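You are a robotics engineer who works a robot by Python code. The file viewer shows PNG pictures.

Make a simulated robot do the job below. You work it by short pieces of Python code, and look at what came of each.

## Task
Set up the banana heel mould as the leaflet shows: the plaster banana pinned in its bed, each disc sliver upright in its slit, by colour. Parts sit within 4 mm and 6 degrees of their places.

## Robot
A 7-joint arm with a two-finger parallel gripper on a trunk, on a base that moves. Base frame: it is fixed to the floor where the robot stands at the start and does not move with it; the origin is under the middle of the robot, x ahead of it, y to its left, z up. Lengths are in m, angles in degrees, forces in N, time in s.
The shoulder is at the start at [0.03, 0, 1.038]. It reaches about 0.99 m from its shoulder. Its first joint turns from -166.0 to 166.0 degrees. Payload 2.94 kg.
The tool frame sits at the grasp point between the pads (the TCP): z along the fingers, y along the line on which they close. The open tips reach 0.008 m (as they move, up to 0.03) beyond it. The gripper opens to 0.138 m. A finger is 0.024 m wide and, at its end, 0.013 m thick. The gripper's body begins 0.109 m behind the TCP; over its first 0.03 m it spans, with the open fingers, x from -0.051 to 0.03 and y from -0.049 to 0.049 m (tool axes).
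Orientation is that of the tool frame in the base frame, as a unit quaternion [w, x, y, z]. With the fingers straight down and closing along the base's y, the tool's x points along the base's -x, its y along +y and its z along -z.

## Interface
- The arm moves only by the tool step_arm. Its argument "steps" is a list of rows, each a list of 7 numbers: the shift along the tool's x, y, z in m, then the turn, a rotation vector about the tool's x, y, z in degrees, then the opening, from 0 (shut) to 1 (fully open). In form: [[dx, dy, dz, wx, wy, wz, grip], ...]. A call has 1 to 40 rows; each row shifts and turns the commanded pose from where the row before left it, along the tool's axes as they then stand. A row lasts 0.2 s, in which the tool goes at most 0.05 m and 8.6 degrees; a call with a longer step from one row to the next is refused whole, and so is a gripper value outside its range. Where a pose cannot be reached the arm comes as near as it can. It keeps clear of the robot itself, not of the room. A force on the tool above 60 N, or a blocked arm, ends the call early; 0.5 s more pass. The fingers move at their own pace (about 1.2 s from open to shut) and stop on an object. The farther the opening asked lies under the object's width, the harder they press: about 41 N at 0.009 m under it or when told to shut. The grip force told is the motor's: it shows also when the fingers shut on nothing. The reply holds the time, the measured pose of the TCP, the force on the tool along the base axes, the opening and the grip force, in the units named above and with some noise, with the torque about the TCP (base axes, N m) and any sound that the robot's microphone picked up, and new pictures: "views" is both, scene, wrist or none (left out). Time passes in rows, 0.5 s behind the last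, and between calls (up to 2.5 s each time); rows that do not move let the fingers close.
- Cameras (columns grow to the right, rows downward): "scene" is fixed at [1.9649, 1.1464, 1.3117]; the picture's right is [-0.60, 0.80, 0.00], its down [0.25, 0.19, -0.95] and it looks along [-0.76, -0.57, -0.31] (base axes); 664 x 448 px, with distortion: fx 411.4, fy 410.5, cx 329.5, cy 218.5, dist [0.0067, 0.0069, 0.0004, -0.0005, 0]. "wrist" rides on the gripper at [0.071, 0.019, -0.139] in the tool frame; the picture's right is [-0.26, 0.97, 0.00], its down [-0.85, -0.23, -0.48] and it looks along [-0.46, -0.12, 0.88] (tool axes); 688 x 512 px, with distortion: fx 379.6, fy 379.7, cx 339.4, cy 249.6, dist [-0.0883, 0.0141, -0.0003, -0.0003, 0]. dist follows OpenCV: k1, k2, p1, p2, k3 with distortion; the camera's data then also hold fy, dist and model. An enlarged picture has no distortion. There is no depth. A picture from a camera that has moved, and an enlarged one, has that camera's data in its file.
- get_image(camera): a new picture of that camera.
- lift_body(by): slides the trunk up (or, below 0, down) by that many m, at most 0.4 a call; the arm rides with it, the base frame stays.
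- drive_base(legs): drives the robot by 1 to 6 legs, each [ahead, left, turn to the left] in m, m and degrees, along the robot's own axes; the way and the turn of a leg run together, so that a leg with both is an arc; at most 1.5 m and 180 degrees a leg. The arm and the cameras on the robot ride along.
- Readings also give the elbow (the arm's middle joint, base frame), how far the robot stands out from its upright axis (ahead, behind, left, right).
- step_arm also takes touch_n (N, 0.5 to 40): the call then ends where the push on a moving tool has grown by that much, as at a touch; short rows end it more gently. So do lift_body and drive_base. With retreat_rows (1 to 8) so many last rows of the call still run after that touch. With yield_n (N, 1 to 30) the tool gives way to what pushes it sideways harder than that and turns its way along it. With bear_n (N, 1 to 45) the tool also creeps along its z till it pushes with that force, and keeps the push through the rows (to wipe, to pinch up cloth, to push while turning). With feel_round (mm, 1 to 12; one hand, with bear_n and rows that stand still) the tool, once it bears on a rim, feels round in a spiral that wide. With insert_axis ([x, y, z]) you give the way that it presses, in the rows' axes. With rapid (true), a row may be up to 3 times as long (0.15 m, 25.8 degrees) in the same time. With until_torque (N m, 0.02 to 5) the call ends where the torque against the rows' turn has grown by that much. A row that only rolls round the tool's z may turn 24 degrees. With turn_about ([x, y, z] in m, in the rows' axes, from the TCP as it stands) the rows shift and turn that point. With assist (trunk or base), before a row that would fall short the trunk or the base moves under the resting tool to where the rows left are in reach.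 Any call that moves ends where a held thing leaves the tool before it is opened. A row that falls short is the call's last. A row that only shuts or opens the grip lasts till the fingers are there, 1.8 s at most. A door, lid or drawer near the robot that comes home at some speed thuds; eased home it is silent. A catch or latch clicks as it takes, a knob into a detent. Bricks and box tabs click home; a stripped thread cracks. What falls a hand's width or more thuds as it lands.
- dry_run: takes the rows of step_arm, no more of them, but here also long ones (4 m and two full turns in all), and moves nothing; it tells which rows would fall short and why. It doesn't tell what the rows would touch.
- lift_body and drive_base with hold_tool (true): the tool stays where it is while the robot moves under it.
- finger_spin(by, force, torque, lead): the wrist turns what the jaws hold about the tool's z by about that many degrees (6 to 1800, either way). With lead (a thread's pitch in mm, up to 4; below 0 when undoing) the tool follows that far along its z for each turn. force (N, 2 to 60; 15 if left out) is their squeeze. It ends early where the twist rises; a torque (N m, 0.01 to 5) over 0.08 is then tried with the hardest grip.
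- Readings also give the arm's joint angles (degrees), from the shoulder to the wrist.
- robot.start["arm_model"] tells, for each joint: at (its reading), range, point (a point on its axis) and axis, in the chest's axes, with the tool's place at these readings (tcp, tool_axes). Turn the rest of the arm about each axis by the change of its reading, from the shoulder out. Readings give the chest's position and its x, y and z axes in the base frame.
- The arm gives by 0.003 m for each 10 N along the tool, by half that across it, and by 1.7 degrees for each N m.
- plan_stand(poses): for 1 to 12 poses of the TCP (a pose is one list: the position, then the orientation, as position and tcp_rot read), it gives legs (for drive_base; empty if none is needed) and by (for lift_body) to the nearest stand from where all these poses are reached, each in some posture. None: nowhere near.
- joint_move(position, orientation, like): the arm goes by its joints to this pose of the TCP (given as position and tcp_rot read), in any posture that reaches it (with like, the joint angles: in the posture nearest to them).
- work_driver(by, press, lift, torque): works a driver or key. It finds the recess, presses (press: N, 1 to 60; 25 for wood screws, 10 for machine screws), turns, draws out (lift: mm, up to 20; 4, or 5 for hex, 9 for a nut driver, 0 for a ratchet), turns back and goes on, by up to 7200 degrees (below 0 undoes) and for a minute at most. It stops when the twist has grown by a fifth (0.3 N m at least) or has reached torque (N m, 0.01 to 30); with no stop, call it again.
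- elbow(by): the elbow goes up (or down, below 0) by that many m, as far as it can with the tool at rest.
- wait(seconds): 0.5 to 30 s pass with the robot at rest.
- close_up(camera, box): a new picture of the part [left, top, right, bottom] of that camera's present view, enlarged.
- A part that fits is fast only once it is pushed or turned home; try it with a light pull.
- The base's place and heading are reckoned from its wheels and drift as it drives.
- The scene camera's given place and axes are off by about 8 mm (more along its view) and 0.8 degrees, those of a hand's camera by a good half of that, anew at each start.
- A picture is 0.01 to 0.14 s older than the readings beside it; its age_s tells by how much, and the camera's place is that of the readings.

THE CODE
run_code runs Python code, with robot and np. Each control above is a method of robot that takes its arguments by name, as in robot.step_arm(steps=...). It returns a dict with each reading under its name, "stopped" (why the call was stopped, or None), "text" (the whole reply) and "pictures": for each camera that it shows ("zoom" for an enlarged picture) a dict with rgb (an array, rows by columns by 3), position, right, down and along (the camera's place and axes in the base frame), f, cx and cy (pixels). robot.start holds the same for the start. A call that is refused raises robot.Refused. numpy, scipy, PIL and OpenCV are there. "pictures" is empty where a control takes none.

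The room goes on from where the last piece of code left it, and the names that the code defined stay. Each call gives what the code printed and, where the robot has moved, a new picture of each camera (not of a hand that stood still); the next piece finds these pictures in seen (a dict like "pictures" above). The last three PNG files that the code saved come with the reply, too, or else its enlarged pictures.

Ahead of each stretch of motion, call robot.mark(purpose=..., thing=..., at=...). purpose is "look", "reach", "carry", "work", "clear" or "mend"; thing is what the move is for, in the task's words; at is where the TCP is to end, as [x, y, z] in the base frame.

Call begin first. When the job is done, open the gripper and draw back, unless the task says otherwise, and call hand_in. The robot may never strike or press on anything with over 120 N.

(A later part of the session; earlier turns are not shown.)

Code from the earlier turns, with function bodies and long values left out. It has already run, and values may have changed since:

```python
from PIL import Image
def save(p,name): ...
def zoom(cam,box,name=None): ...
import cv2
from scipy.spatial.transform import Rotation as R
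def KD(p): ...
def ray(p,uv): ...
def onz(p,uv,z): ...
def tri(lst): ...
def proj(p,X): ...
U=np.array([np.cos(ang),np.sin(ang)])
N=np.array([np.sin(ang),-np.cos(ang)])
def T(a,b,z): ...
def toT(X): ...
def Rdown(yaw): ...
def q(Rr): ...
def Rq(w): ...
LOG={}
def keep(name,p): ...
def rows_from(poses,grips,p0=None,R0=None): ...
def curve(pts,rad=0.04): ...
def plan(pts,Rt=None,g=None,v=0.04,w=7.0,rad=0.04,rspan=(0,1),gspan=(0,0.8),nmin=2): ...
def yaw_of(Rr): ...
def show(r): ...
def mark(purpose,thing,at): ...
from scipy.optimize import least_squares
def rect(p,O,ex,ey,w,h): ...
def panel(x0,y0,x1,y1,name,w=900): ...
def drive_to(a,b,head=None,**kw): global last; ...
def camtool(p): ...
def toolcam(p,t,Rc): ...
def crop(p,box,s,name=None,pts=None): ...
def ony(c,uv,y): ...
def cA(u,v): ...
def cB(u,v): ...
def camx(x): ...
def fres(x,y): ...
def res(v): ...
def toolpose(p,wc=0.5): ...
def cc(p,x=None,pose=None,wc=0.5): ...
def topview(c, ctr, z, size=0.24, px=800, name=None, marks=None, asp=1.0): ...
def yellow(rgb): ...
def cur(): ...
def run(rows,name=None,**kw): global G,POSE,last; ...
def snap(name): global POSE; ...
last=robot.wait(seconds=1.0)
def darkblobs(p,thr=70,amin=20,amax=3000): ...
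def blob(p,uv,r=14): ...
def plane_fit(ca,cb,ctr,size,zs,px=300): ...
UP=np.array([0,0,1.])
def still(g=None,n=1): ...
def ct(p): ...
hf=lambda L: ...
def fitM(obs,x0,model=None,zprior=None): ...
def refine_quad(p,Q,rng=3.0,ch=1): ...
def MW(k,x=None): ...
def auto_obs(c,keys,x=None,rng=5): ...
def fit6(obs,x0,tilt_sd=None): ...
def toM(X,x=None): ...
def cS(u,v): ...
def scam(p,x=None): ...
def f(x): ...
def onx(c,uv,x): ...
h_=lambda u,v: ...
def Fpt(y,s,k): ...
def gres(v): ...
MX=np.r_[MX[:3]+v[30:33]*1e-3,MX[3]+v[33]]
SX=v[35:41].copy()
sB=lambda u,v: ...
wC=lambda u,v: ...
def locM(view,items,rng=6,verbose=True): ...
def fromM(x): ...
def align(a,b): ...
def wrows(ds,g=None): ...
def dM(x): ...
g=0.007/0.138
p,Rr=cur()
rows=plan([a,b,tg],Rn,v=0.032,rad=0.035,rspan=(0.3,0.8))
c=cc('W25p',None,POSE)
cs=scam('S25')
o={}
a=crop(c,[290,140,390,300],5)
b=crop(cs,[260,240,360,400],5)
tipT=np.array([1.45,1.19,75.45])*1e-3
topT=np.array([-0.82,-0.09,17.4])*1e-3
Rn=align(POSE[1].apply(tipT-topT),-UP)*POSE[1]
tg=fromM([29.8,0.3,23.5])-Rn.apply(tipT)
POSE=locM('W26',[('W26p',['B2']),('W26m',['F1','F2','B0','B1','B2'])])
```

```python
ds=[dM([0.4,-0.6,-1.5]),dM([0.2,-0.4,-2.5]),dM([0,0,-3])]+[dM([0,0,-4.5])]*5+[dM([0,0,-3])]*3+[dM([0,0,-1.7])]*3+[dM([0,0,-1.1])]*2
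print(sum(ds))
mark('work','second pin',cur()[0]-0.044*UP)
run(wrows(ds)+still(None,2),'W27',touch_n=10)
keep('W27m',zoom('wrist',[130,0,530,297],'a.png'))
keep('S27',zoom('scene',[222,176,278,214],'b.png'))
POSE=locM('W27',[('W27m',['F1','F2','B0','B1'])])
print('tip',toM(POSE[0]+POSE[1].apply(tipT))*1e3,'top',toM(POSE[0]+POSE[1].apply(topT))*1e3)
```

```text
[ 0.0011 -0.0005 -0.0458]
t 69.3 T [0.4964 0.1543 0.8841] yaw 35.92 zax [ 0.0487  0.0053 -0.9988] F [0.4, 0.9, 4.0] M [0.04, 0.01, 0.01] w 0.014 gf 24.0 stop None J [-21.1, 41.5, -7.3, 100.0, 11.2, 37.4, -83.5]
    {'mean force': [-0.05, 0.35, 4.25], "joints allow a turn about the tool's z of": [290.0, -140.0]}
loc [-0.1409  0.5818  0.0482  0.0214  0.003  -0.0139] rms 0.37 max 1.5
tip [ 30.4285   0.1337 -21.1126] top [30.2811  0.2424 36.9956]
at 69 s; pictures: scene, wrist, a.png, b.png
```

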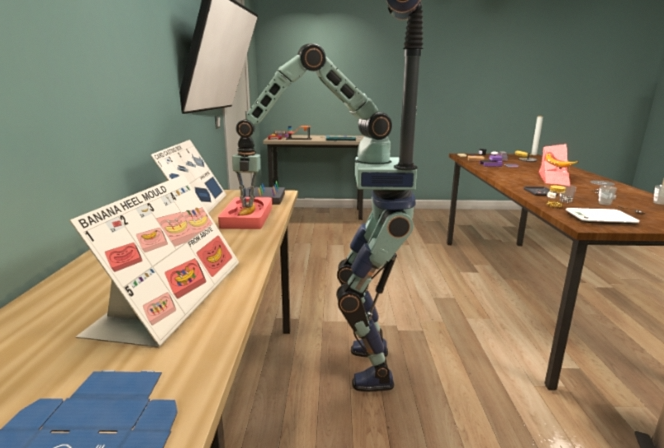

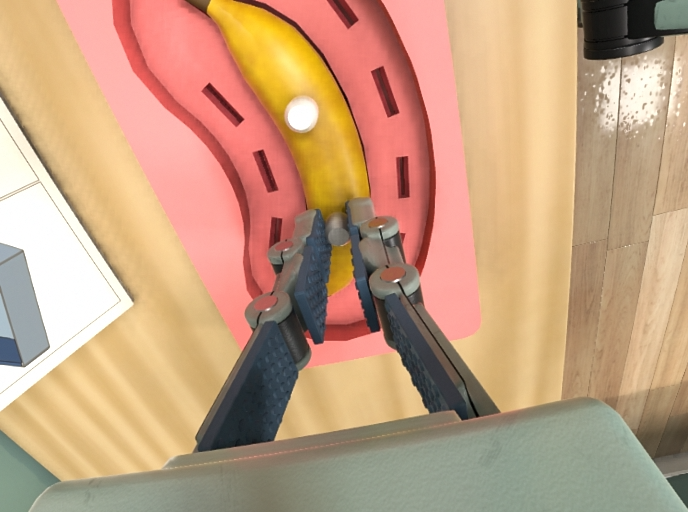

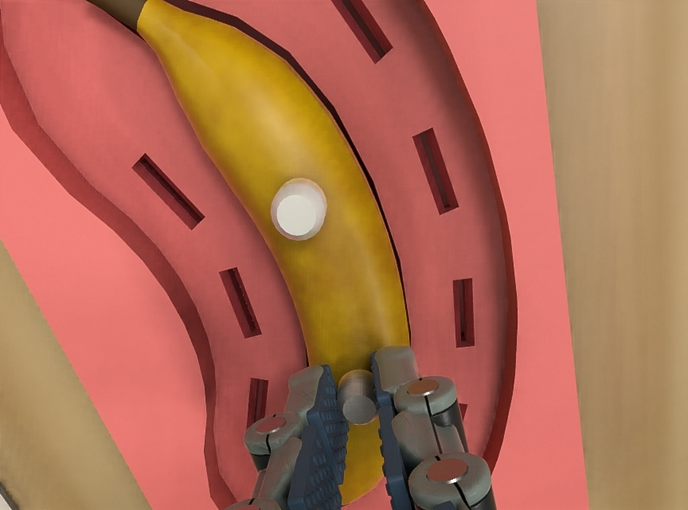

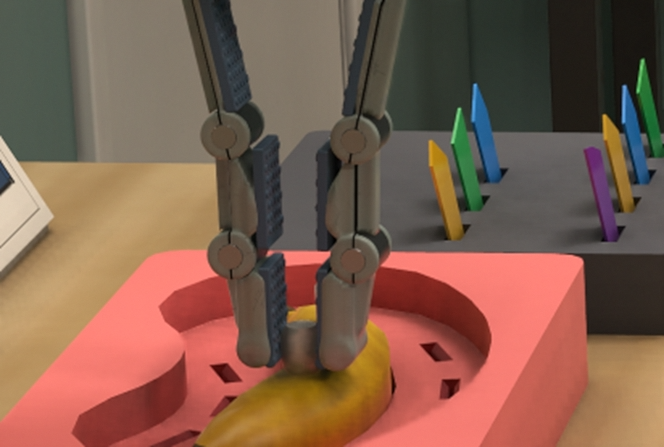

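```python
U3=np.r_[U,0]; N3=np.r_[N,0]
LEAN=10.5
AX=np.cos(np.radians(LEAN))*UP+np.sin(np.radians(LEAN))*N3
Rlean=align(-UP,-AX)*Rdown(36)
def tray_tcp(a,b0,h): return T(a,b0,0.832)+AX*(h+0.029)
g=0.026/0.138
mark('clear','second pin',cur()[0]+0.05*UP)
run(wrows([dM([0,0,1.8])])+still(g,1),'W28')
keep('S28',zoom('scene',[222,176,278,214],'c.png'))
p,Rr=cur(); tg=tray_tcp(0.2423,0.1485,0.044)
mark('reach','amber sliver',tray_tcp(0.2423,0.1485,0.019))
rows=plan([p+0.055*UP,tg+0.032*AX,tg],Rlean,g=0.02/0.138,gspan=(0.3,1),v=0.035,rad=0.025,rspan=(0.15,0.8))
run(rows+still(rows[-1][6]),'W29')
keep('W29p',zoom('wrist',[250,130,430,264],'a.png'))
keep('S29',zoom('scene',[236,172,292,210],'b.png'));
keep('W29t',zoom('wrist',[170,0,570,297]));
```

```text
t 70.4 T [0.4964 0.1543 0.884 ] yaw 35.92 zax [ 0.0487  0.0053 -0.9988] F [0.4, -0.1, 0.7] M [0.0, 0.02, 0.0] w 0.0255 gf 0.0 stop None J [-21.1, 41.4, -7.3, 100.1, 11.2, 37.4, -83.5]
    {"joints allow a turn about the tool's z of": [290.0, -140.0]}
t 73.3 T [0.2434 0.1623 0.9036] yaw 35.78 zax [-0.1063  0.1477 -0.9833] F [0.5, 0.5, -0.6] M [0.0, 0.01, -0.01] w 0.02 gf 0.1 stop None J [2.3, 47.2, -12.3, 85.8, 8.0, 58.2, -106.9]
    {"joints allow a turn about the tool's z of": [310.0, -110.0]}
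at 73 s; pictures: scene, wrist, c.png, a.png, b.png
```

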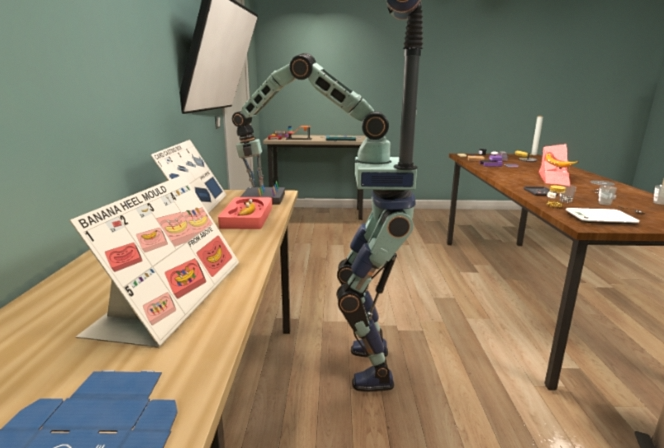

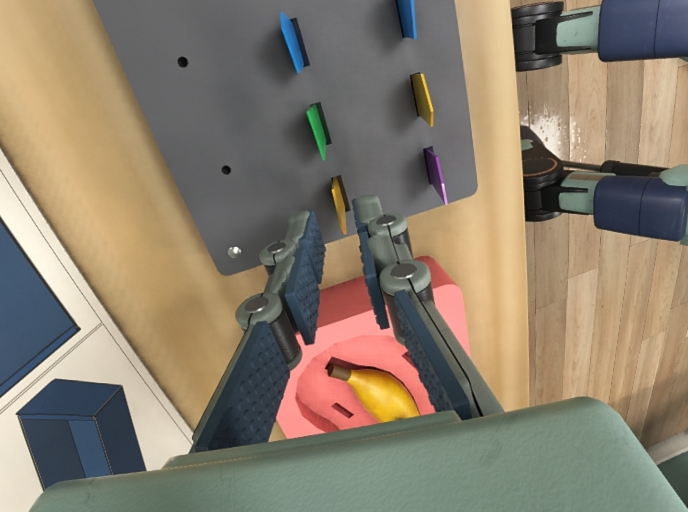

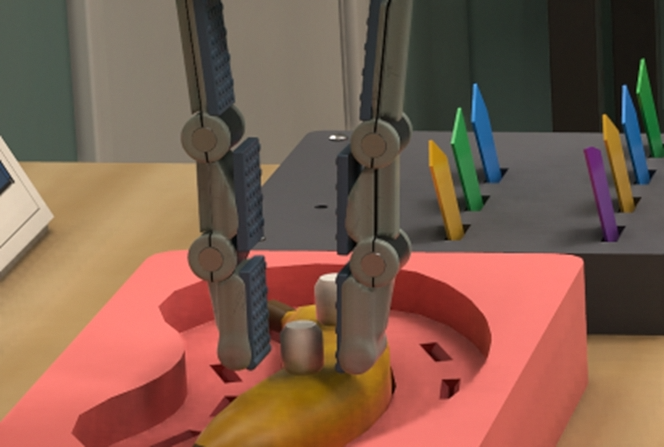

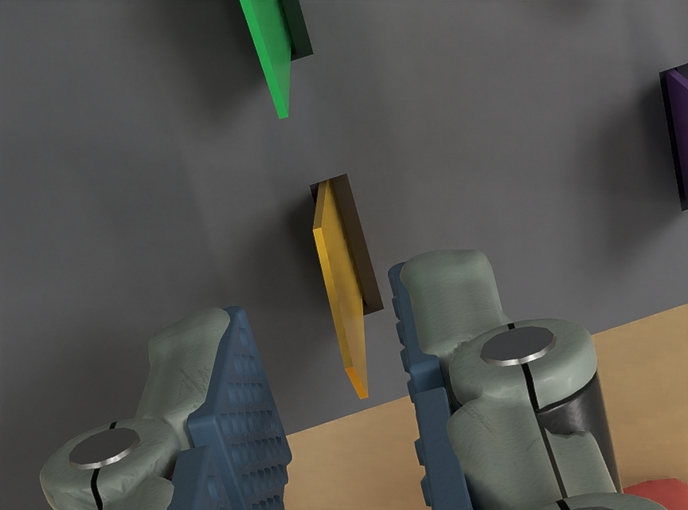

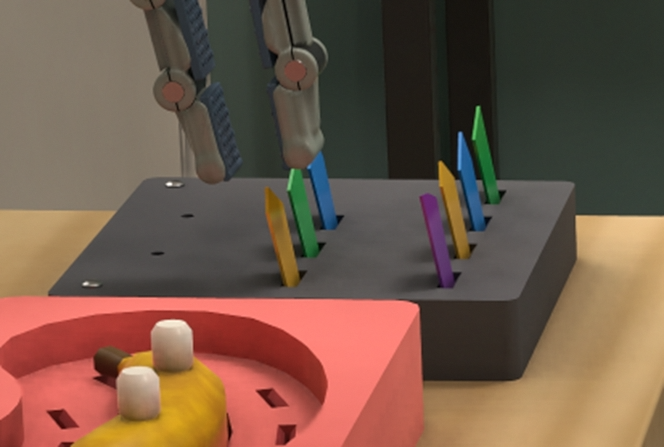

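```python
crop(LOG['W29t'],[0,0,560,450],2,'a.png'); crop(LOG['W23t'],[0,0,560,510],2,'b.png'); crop(LOG['W16t'],[100,0,560,510],2,'c.png');
```

```text
at 73 s; pictures: a.png, b.png, c.png
```

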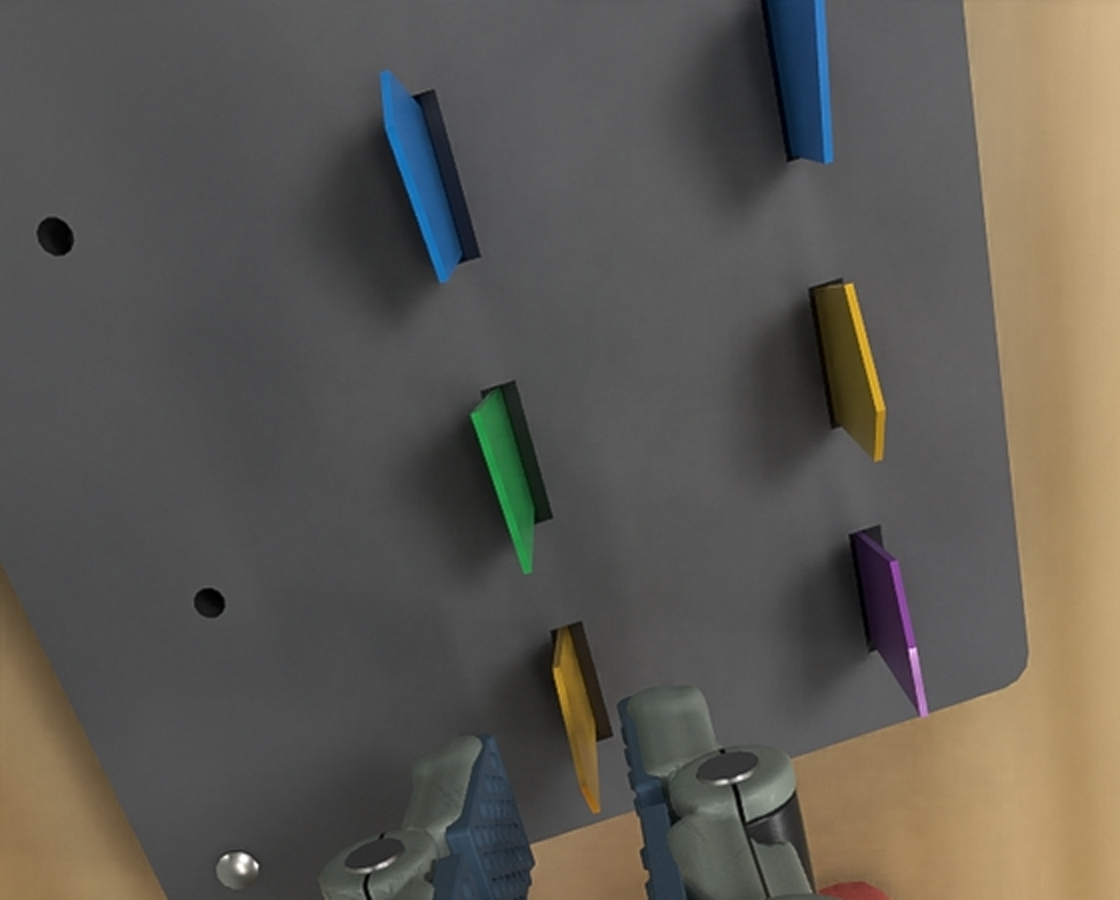

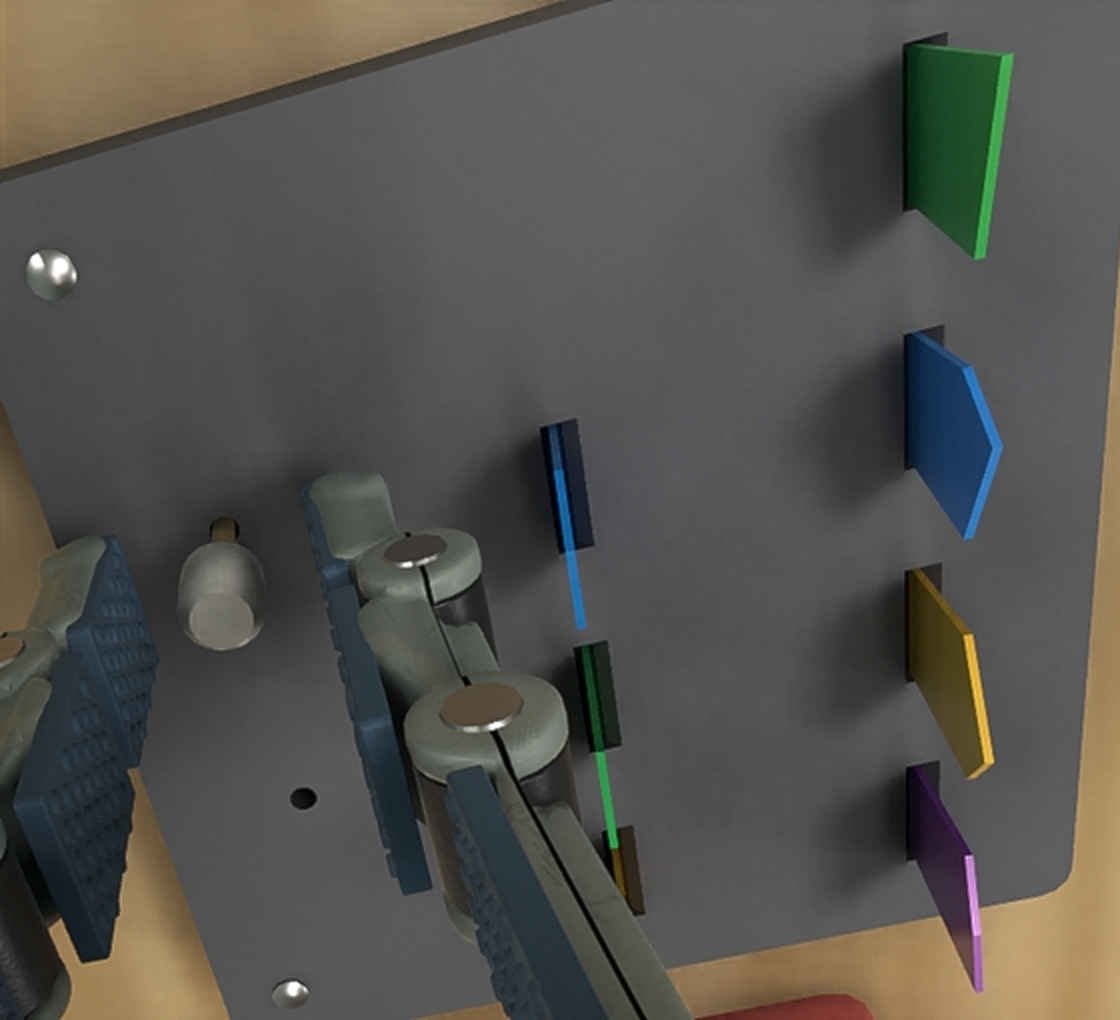

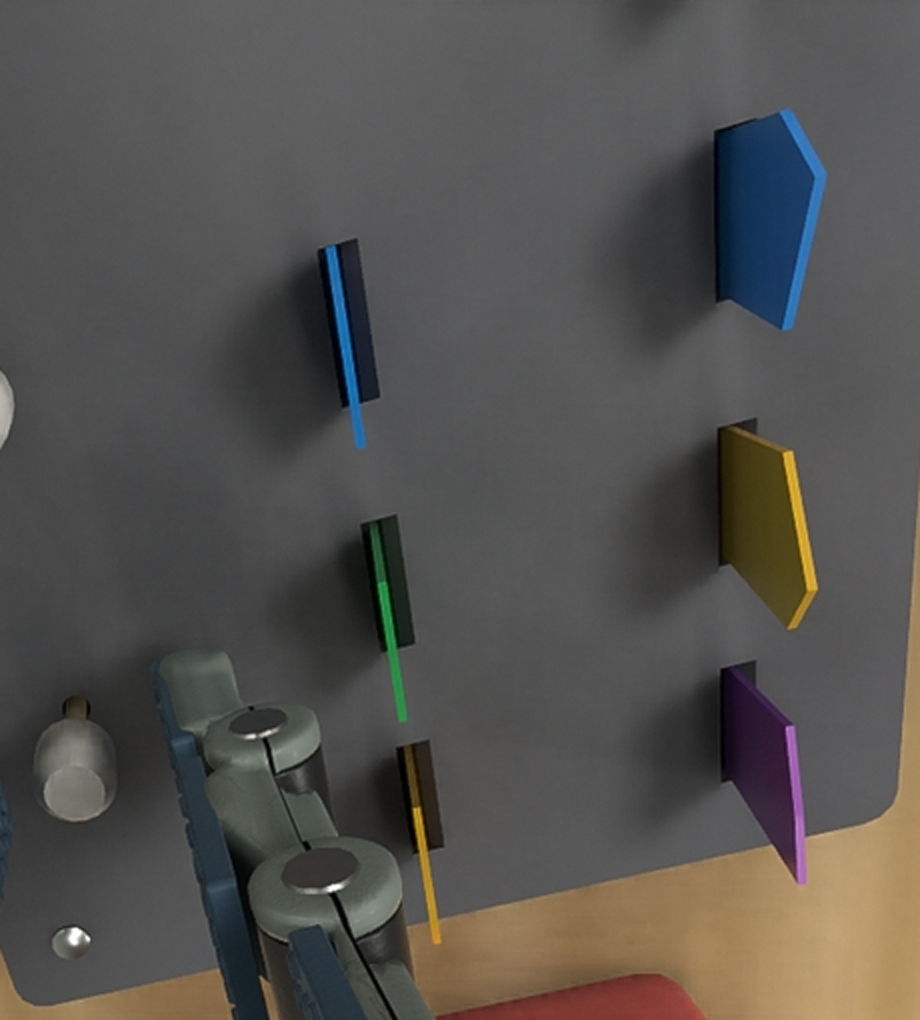

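```python
SL={'B0':(3,1),'B1':(1,1),'B2':(2,1),'F0':(0,0),'F1':(3,0),'F2':(2,0),'F3':(1,0)}
TO=[]
def add(pn,conv,s):
    for it in s.split(';'):
        k,f,u,v=it.split(); TO.append((pn,k,f,conv(float(u),float(v))))
idn=lambda u,v:(u,v)
add('W29t',h_,'B1 c1 435 89;B1 c2 481 257;B1 v0 385 71;B1 v1 390 130;B1 v2 444 282;B2 c0 481 390;B2 c1 515 380;B2 c2 553 517;B2 v0 475 414;B2 v2 528 573;F2 c0 809 288;F2 c1 843 278;F2 c3 833 429;F2 v0 849 284;F2 v1 881 409;F2 v2 878 460;F1 c0 849 534;F1 c1 880 525;F1 c3 869 653;F1 v0 893 560;F1 v1 913 648;F1 v2 924 716;F3 c3 787 162;F3 v2 828 162')
add('W29p',idn,'B0 c0 310 185.5;B0 c1 346.5 174;B0 c2 384 308.5;B0 v0 317 229;B0 v1 350 370;B0 v2 363.5 398.5')
add('W23t',h_,'B1 c0 540 428;B1 c1 577 418;B1 c2 594 545;B1 c3 560 554;B1 v0 559 470;B1 v2 582 629;B2 c0 574 648;B2 c1 607 640;B2 c2 622 745;B2 v2 614 849;B0 c1 633 825;B0 c2 646 912;F0 c0 903 44;F0 c1 948 32;F0 c3 903 212;F0 v0 1007 54;F0 v2 980 258;F3 c0 904 335;F3 c1 944 325;F3 c3 905 470;F3 v0 968 366;F3 v1 997 447;F3 v2 968 538;F2 c0 905 572;F2 c1 942 563;F2 c3 906 683;F2 v0 968 635;F2 v1 989 766;F2 v2 974 778;F1 c0 906 768;F1 c1 939 760;F1 c3 907 861;F1 v0 969 856;F1 v1 977 935;F1 v2 979 991')
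add('W16t',wC,'B1 c0 317 250;B1 c1 357 238;B1 c2 380 398;B1 c3 342 408;B1 v2 361 448;B2 c0 361 524;B2 c1 397 514;B2 c2 415 643;B2 v0 383 583;B2 v2 403 721;B0 c0 397 747;B0 c1 429 739;B0 c2 444 846;B0 v0 416 808;B0 v2 437 943;F3 c0 714 130;F3 c3 716 303;F3 v0 786 111;F3 v1 820 175;F3 v2 787 329;F2 c0 717 428;F2 c1 757 417;F2 c3 720 566;F2 v0 788 451;F2 v1 812 590;F2 v2 793 628;F1 c0 721 669;F1 c1 756 660;F1 c3 722 783;F1 v0 790 727;F1 v2 801 883')
add('W15p',h_,'B1 c0 817 86;B1 c1 875 69;B1 c2 911 298;B1 v1 841 188;B1 v2 876 369;B2 c0 886 485;B2 c1 939 470;B2 c2 970 664;B2 v0 904 559;B2 v2 942 767;B0 c0 944 823;B0 c1 993 810;B0 c2 1019 977;B0 v0 966 898')
add('W15s',wC,'F1 c1 514 730;F1 c0 480 738;F1 v2 545 939;F2 c1 503 490;F2 c0 467 499;F2 v1 537 650;F2 v2 527 688;F3 v1 522 268;F3 v2 510 405;F3 c0 451 218;F0 v2 499 68;F0 c3 442 73;B0 v2 199 1004')
add('S15',sB,'B1 v1 563 100;B1 v2 560 177;B1 c1 630 270;B1 c2 614 298;B2 v0 531 148;B2 v2 518 221;B2 c1 593 324;B2 c2 577 353;B0 v1 474 213;B0 v2 475 265;B0 c1 555 381;B0 c2 537 412;F1 c1 864 385;F1 v2 784 234;F2 c1 895 328;F2 v1 821 162;F2 v2 822 207;F3 v1 860 103;F3 v2 858 180;F0 v2 888 120;F0 v0 896 52;F3 c1 926 272;F0 c1 954 221')
VK=sorted({(k,f) for _,k,f,_ in TO if f[0]=='v'}); TV=['W15','W16','W23','W29']
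def tpt(t,k,f=None,xh=None):
    i,j=SL[k]; x=i*t[4]; y=-j*t[5]
    if f is not None and f[0]=='c':
        sx,sy=[(-1,-1),(-1,1),(1,1),(1,-1)][int(f[1])]; P=[x+sx*t[6]/2,y+sy*t[7]/2,0]
    else:
        if xh is None: m=10+2*VK.index((k,f)); xh=t[m:m+2]
        l=np.radians(t[8]); P=[x+xh[0],y-t[9]-xh[1]*np.sin(l),xh[1]*np.cos(l)]
    return T(*(t[:3]*1e-3))+R.from_euler('z',t[3],degrees=True).apply(P)*1e-3
nt=10+2*len(VK); P0={n:toolpose(LOG[n],0.5) for n in TV}
def tres(v):
    t=v[:nt]; out=[]; cams={}
    for i,n in enumerate(TV):
        d=v[nt+6*i:nt+6*i+6]; out+=list(d[:3]/0.7)+list(d[3:]/0.08)
        for pn in {o[0] for o in TO if o[0].startswith(n)}: cams[pn]=cc(pn,None,(P0[n][0]+d[:3]*1e-3,R.from_rotvec(d[3:],degrees=True)*P0[n][1]))
    cams['S15']=scam('S15',SX+np.r_[v[-3:],0,0,0]); out+=list(v[-3:]/1.0)
    for pn,k,f,uv in TO: out+=list((proj(cams[pn],tpt(t,k,f))[0]-uv)/0.5)
    return out
t0=np.r_[111,88,832,36,44,60,24.2,6.4,10.5,1.2,np.array([[{'v0':-13,'v1':0,'v2':13}[f],30] for k,f in VK]).ravel()]
s=least_squares(tres,np.r_[t0,np.zeros(27)],loss='soft_l1',f_scale=2); TT=s.x[:nt]
print(TT[:10],np.sqrt(np.mean(s.fun**2)),np.abs(s.fun).max()); print({kf:np.round(TT[10+2*i:12+2*i],1).tolist() for i,kf in enumerate(VK)}); print(s.x[nt:-3].reshape(-1,6),s.x[-3:])
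d=s.x[nt+18:nt+24]; POSE=(P0['W29'][0]+d[:3]*1e-3,R.from_rotvec(d[3:],degrees=True)*P0['W29'][1])
for h in (0,19,35): print(h,POSE[1].inv().apply(tpt(TT,'B0',xh=(0,h))-POSE[0])*1e3)
# rim outline against the finger footprints
c25=cc('W25m',None,locM('W25',[('W25m',['F1','F2','B0','B1','B2'])]))
mk=[]
for k in SL:
    Q=MW(k); cen=Q.mean(0); ex=(Q[2]+Q[3]-Q[0]-Q[1]); ex/=np.linalg.norm(ex); ey=np.cross(UP,ex)
    mk+=[toT(cen+sx*0.012*ex+sy*0.01375*ey) for sx in(-1,1) for sy in(-1,1)]
topview(c25,(0.467,0.154),MX[2]+0.015,0.24,1200,'a.png',mk,0.66);
```

```text
[111.7391  87.868  831.97    36.0408  43.7134  59.5561  24.0247   6.2339  10.783    1.0342] 0.6577835137766451 3.063966536001317
{('B0', 'v0'): [-13.4, 26.7], ('B0', 'v1'): [4.4, 37.7], ('B0', 'v2'): [13.0, 29.6], ('B1', 'v0'): [-13.4, 23.6], ('B1', 'v1'): [-5.6, 37.0], ('B1', 'v2'): [13.5, 25.7], ('B2', 'v0'): [-12.9, 35.9], ('B2', 'v2'): [13.5, 27.6], ('F0', 'v0'): [-13.0, 35.7], ('F0', 'v2'): [13.4, 27.6], ('F1', 'v0'): [-14.0, 29.9], ('F1', 'v1'): [-0.0, 34.7], ('F1', 'v2'): [12.1, 36.1], ('F2', 'v0'): [-13.5, 26.8], ('F2', 'v1'): [4.0, 37.7], ('F2', 'v2'): [12.5, 30.5], ('F3', 'v0'): [-13.5, 23.9], ('F3', 'v1'): [-6.1, 36.7], ('F3', 'v2'): [13.4, 25.7]}
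[[ 0.9573 -0.4637 -0.4421 -0.0321  0.02    0.0087]
 [-0.3919  0.5781  0.0474 -0.033  -0.0719 -0.0374]
 [ 0.3774 -0.2224  0.44    0.0111  0.0232 -0.0156]
 [-0.6437 -0.1087  0.0675 -0.0194  0.0096  0.047 ]] [-0.4004  0.4914 -0.232 ]
0 [ 0.108   0.8508 73.2793]
19 [ 0.1099  0.7328 54.2796]
35 [ 0.1115  0.6335 38.28  ]
loc [-0.2268 -0.0345  1.3355 -0.003  -0.0123  0.0422] rms 0.33 max 1.3
at 73 s; pictures: a.png
```

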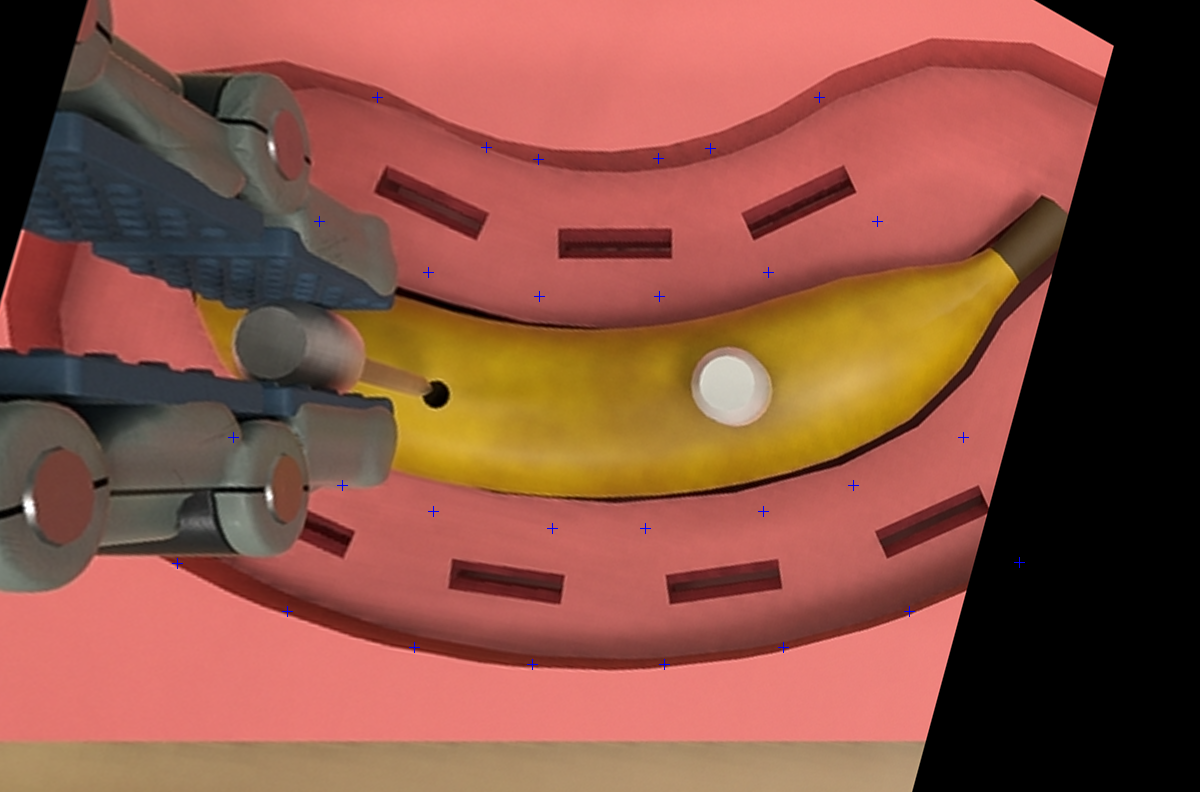

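```python
P19=locM('W19',[('W19m',['F0','F1','B0'])]); c=cc('W19p',None,P19)
def slitframe(k):
    Q=MW(k); cen=Q.mean(0); ex=(Q[2]+Q[3]-Q[0]-Q[1]); ex/=np.linalg.norm(ex); return cen,ex,np.cross(UP,ex)
cen,ex,ey=slitframe('F1')
pts=[proj(c,cen+0.0115*ex-d*1e-3*UP)[0] for d in (0,5,10,15,20)]
a=crop(c,[500,55,610,210],6,None,pts); a=np.clip(a.astype(float)*1.8,0,255).astype(np.uint8)
P21=locM('W21',[('W21m',['F0','F1','B0'])]); c=cc('W21p',None,P21)
pts=[proj(c,cen+0.0115*ex-d*1e-3*UP)[0] for d in (0,5,10,15,20)]
b=crop(c,[545,155,655,310],6,None,pts); b=np.clip(b.astype(float)*1.8,0,255).astype(np.uint8)
Image.fromarray(np.hstack([a,b])).save('a.png')
cs=scam('S14t'); foot=onz(cs,h_(314,622),MX[2]); print('rim',least_squares(lambda d:proj(cs,foot+d[0]*UP)[0]-h_(309,520),[0.015]).x)
```

```text
loc [ 0.7205  0.6707  0.5752  0.0093 -0.0183  0.0186] rms 0.32 max 0.7
loc [ 0.3013  0.0764  0.9479 -0.0123 -0.0054 -0.0123] rms 0.31 max 0.9
rim [0.0162]
at 73 s; pictures: a.png
```

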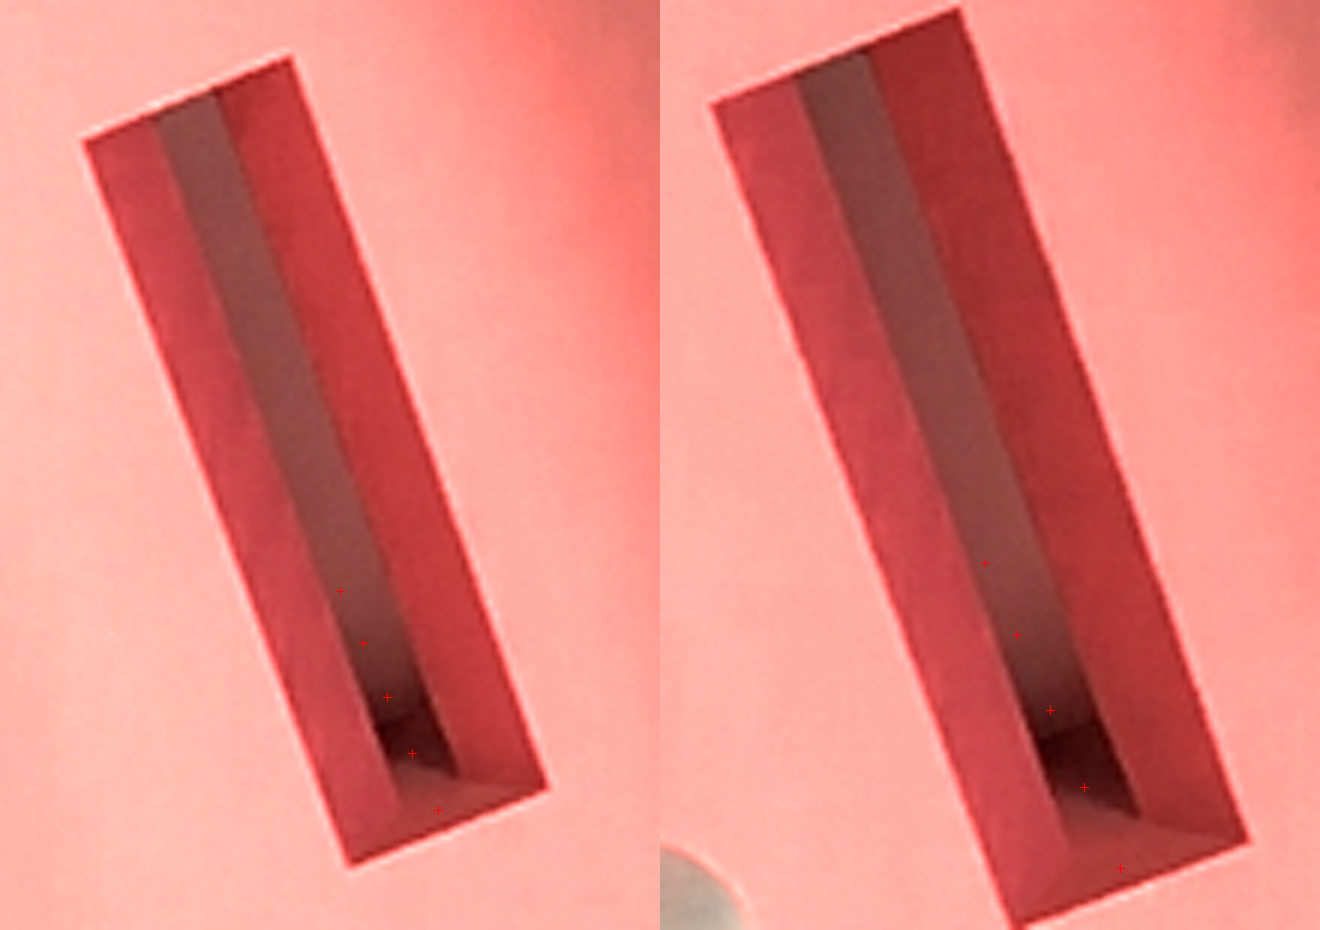

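```python
g=0.012/0.138
rows=[[0.0001,0.0005,0.005,0,0,0,g],[0,0.0005,0.008,0,0,0,g],[0,0,0.007,0,0,0,g],[0,0,0.0033,0,0,0,g]]+still(g)
run(rows,'W30')
keep('W30p',zoom('wrist',[250,130,430,264],'c.png')); keep('W30t',zoom('wrist',[170,0,570,297]))
def findcorner(p,uv,r=4):
    g=cv2.cvtColor(p['rgb'],cv2.COLOR_RGB2GRAY).astype(np.float32)
    return cv2.cornerSubPix(g,np.array([[uv]],np.float32),(r,r),(-1,-1),(3,30,0.01))[0,0]
PH=[onz(cc('W29t',None,(P0['W29'][0]+s.x[nt+18:nt+21]*1e-3,R.from_rotvec(s.x[nt+21:nt+24],degrees=True)*P0['W29'][1])),blob(LOG['W29t'],uv,14),TT[2]*1e-3) for uv in (h_(55,236),h_(209,603))]
print([toT(x) for x in PH])
c=cc('W30t'); pts=[proj(c,tpt(TT,k,f))[0] for k,f in VK]+list(proj(c,PH))
crop(c,[0,0,600,480],2,'a.png',pts)
keep('S30',zoom('scene',[236,172,292,210],'b.png'));
for h in (0,21): print(h,POSE[1].inv().apply(tpt(TT,'B0',xh=(0,h))-POSE[0])*1e3)
```

```text
t 74.5 T [0.243 0.157 0.882] yaw 35.78 zax [-0.1063  0.1477 -0.9833] F [0.0, -0.2, 0.1] M [0.02, 0.01, -0.01] w 0.0117 gf 0.1 stop None J [2.7, 48.7, -11.8, 87.3, 8.1, 55.2, -107.1]
    {"joints allow a turn about the tool's z of": [310.0, -110.0]}
[array([0.1475, 0.207 , 0.832 ]), array([0.207, 0.207, 0.832])]
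0 [ 0.1523 -0.6398 51.3467]
21 [ 0.1538 -0.7661 30.3471]
at 75 s; pictures: scene, wrist, c.png, a.png, b.png
```

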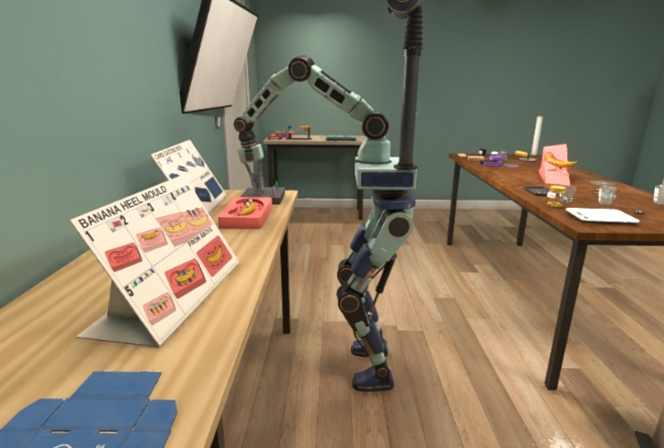

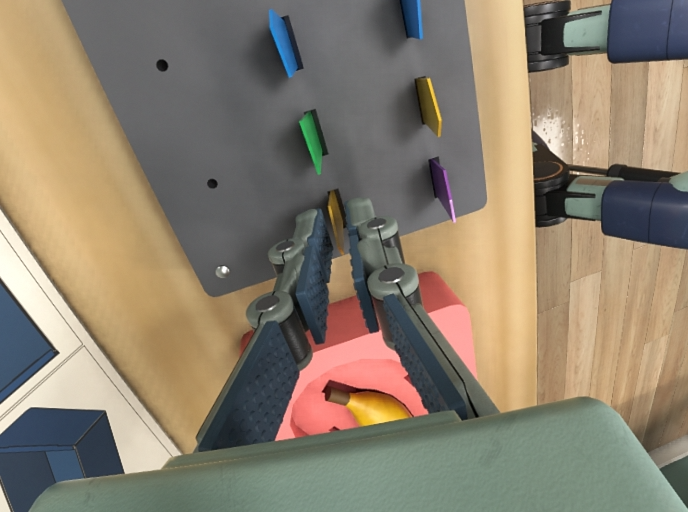

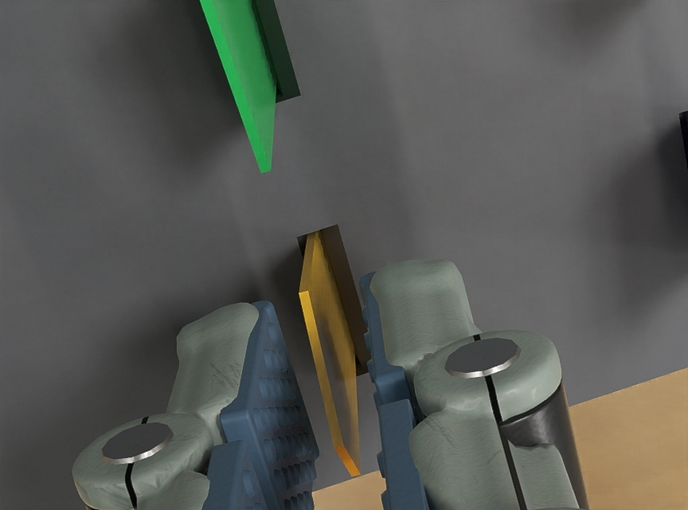

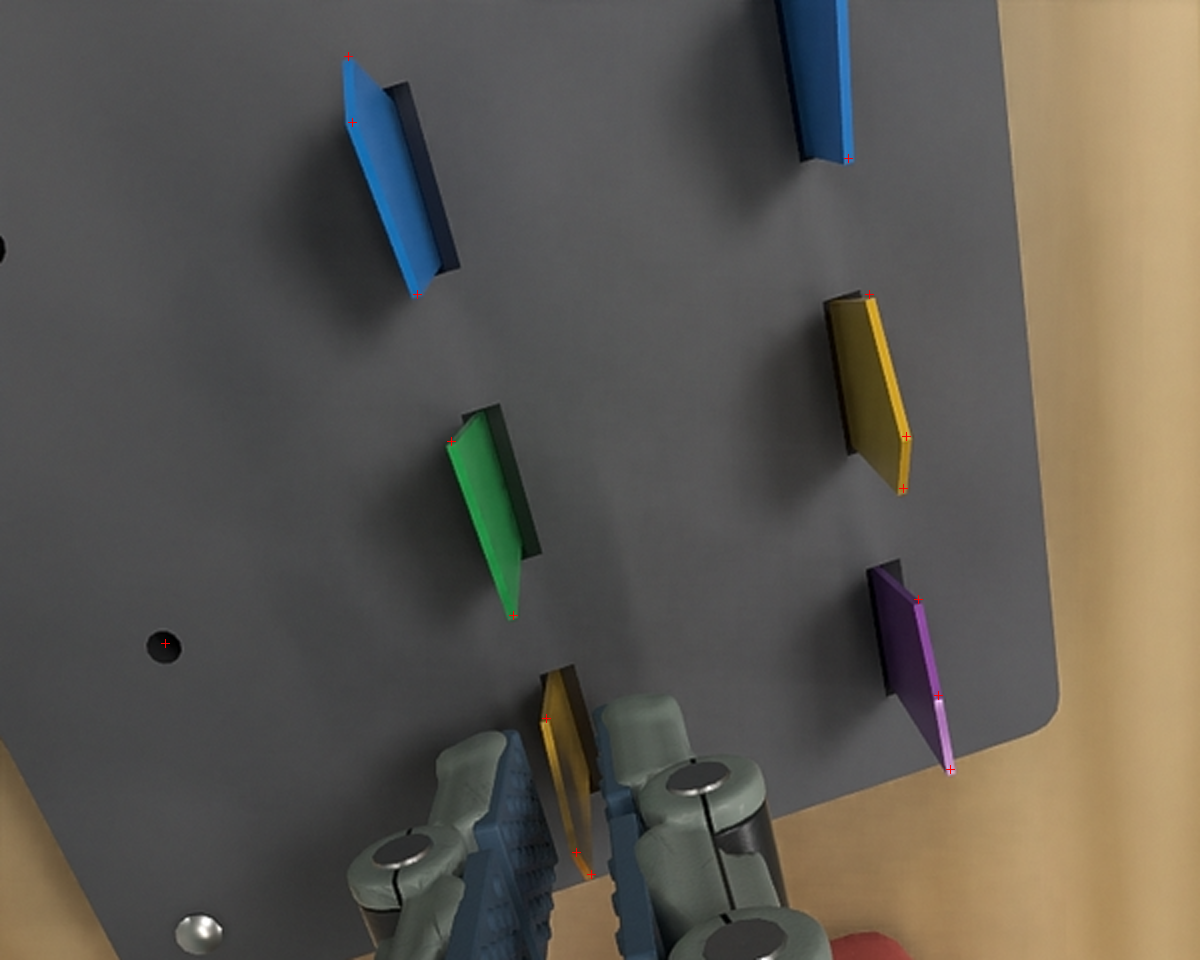

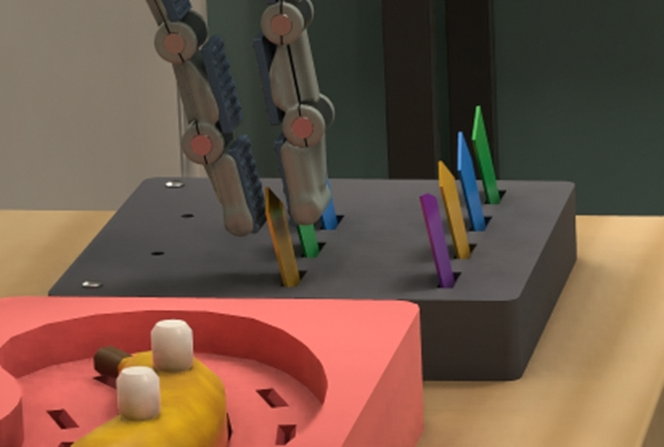

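```python
run(still(0.0,2),'W31')
keep('W31p',zoom('wrist',[250,130,430,264],'c.png')); keep('S31',zoom('scene',[236,172,292,210]))
def slit_R(k):
    cen,ex,ey=slitframe(k); return Rdown(np.degrees(np.arctan2(ex[1],ex[0])))
def carry(k,name,thing,top=0.925,hover=0.012,bot=(0,0,0.061)):
    p,Rr=cur(); cen,ex,ey=slitframe(k); Rn=slit_R(k); tg=cen+hover*UP-Rn.apply(bot)
    ax=Rr.apply([0,0,-1]); a=p+ax*(top-p[2])/ax[2]; b=tg.copy(); b[2]=max(top,tg[2]+0.03)
    mark('carry',thing,cen+0.051*UP)
    global POSE
    POSE=(p+0.011*ax,Rr)
    rows=[[0,0,-0.004,0,0,0,0.],[0,0,-0.007,0,0,0,0.]]+plan([a,b,tg],Rn,v=0.032,rad=0.022,rspan=(0.1,0.8))
    run(rows+still(),name)
carry('B0','W32','amber sliver')
keep('W32p',zoom('wrist',[250,130,430,264],'a.png')); keep('W32m',zoom('wrist',[200,30,600,327]))
keep('S32',zoom('scene',[218,176,274,214],'b.png'));
```

```text
t 75.3 T [0.2431 0.1574 0.8818] yaw 35.92 zax [-0.1059  0.1458 -0.9836] F [0.3, -0.7, 0.5] M [-0.06, -0.04, 0.0] w 0.0011 gf 36.1 stop None J [2.7, 48.7, -11.8, 87.3, 8.2, 55.1, -107.1]
    {'mean force': [0.15, -0.22, -0.19], "joints allow a turn about the tool's z of": [310.0, -110.0]}
t 78.2 T [0.4282 0.1953 0.9024] yaw 61.34 zax [ 0.001  -0.0017 -1.    ] F [0.0, 0.0, 0.1] M [-0.03, 0.0, -0.03] w 0.0011 gf 36.2 stop None J [-11.4, 43.3, -4.0, 91.8, 3.9, 44.9, -110.0]
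    {"joints allow a turn about the tool's z of": [320.0, -100.0]}
at 78 s; pictures: scene, wrist, c.png, a.png, b.png
```

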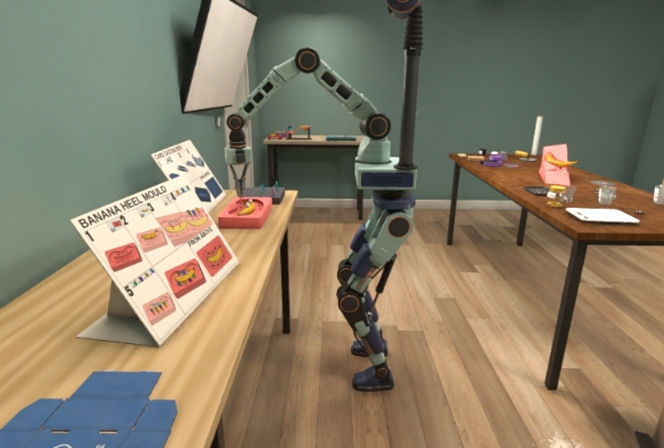

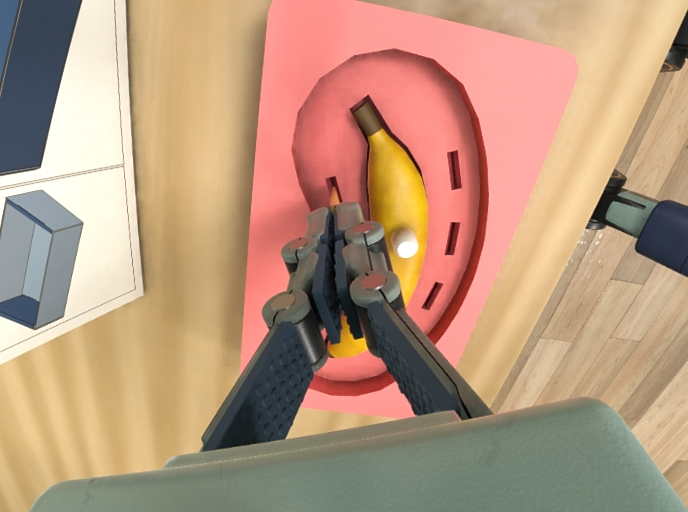

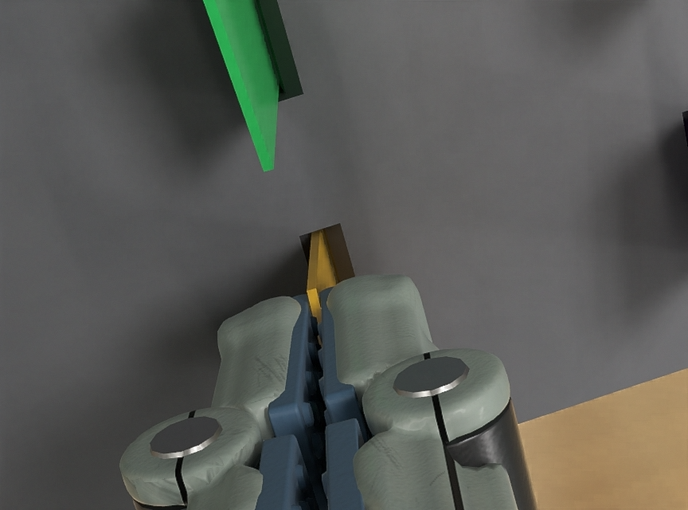

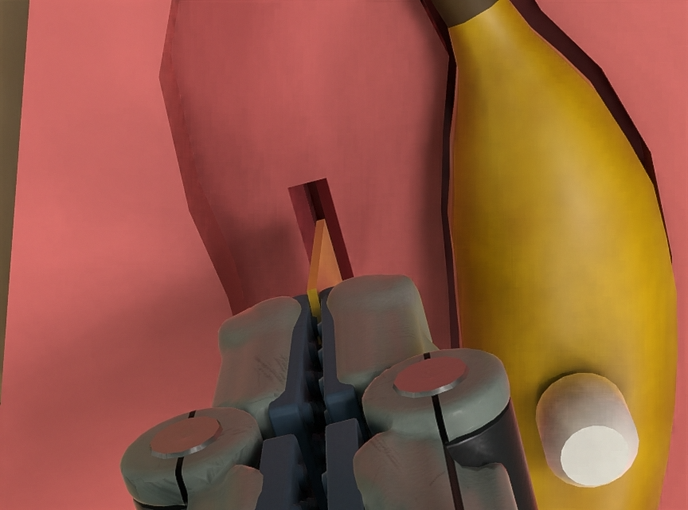

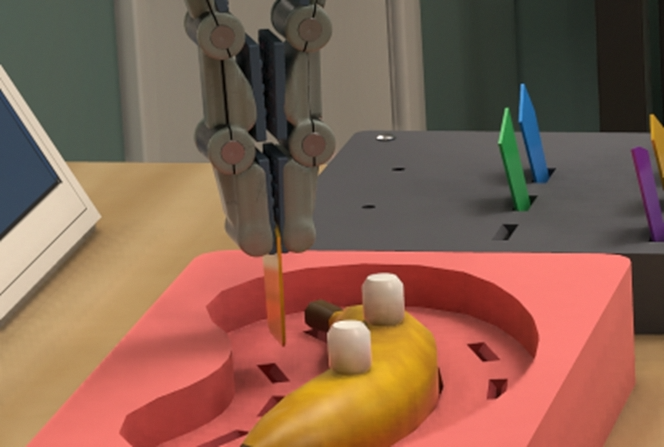

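```python
def locM(view,items,extra=(),rng=6,verbose=True):
    p0,R0=toolpose(LOG[view],0.5); obs=list(extra)
    for pn,keys in items: obs+=[(pn,)+o[1:] for o in auto_obs(cc(pn),keys,rng=rng*LOG[pn]['f']/1000)]
    def pose(d): return (p0+d[:3]*1e-3,R.from_rotvec(d[3:],degrees=True)*R0)
    def f(d):
        out=list(d[:3]/1.0)+list(d[3:]/0.12)
        for pn,k,idx,L in obs: out+=list((proj(cc(pn,None,pose(d)),MW(k)[idx])-L).ravel()/0.5)
        return out
    s=least_squares(f,np.zeros(6),loss='soft_l1',f_scale=1.5)
    if verbose: print('loc',s.x,'rms %.2f max %.1f'%(np.sqrt(np.mean(s.fun**2)),np.abs(s.fun).max()))
    return pose(s.x)
def toS(k,X):
    cen,ex,ey=slitframe(k); return (np.array(X)-cen)@np.array([ex,ey,UP]).T*1e3
POSE=locM('W32',[('W32m',['F0','F1','F2'])],[('W32p','B0',[0,1],[(288,187),(326.5,178)])])
c=cc('W32p',None,POSE); cs=scam('S32'); p,Rr=POSE
a=crop(c,[270,170,370,330],5); b=crop(cs,[225,210,325,370],5); Image.fromarray(np.hstack([a,b])).save('a.png')
for xx in (-10.5,-11.5): print('scene near corner',onx(cs,(284,345),xx*1e-3))
for zz in (0.060,0.061,0.062): print('wrist corner',onz(ct('W32p'),(320.5,219.5),zz)*1e3)
print('shoulder',onz(ct('W32p'),(312.5,289.5),0.0246)*1e3)
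for P in ([11,0,61],[-11,0,61],[0,0,29]): print(P,toS('B0',p+Rr.apply(np.array(P)*1e-3)))
```

```text
loc [-0.2152  1.0595  0.6811  0.0013  0.0356  0.0254] rms 0.39 max 1.1
scene near corner [-10.5      0.2377  60.2587]
scene near corner [-11.5      0.0257  59.9664]
wrist corner [10.3875  0.2173 60.    ]
wrist corner [10.0651  0.1189 61.    ]
wrist corner [ 9.7427  0.0204 62.    ]
shoulder [12.9637  0.1704 24.6   ]
[11, 0, 61] [-10.3759   1.5096  12.085 ]
[-11, 0, 61] [11.6239  1.602  12.0422]
[0, 0, 29] [ 0.6861  1.5953 44.0635]
at 78 s; pictures: a.png
```

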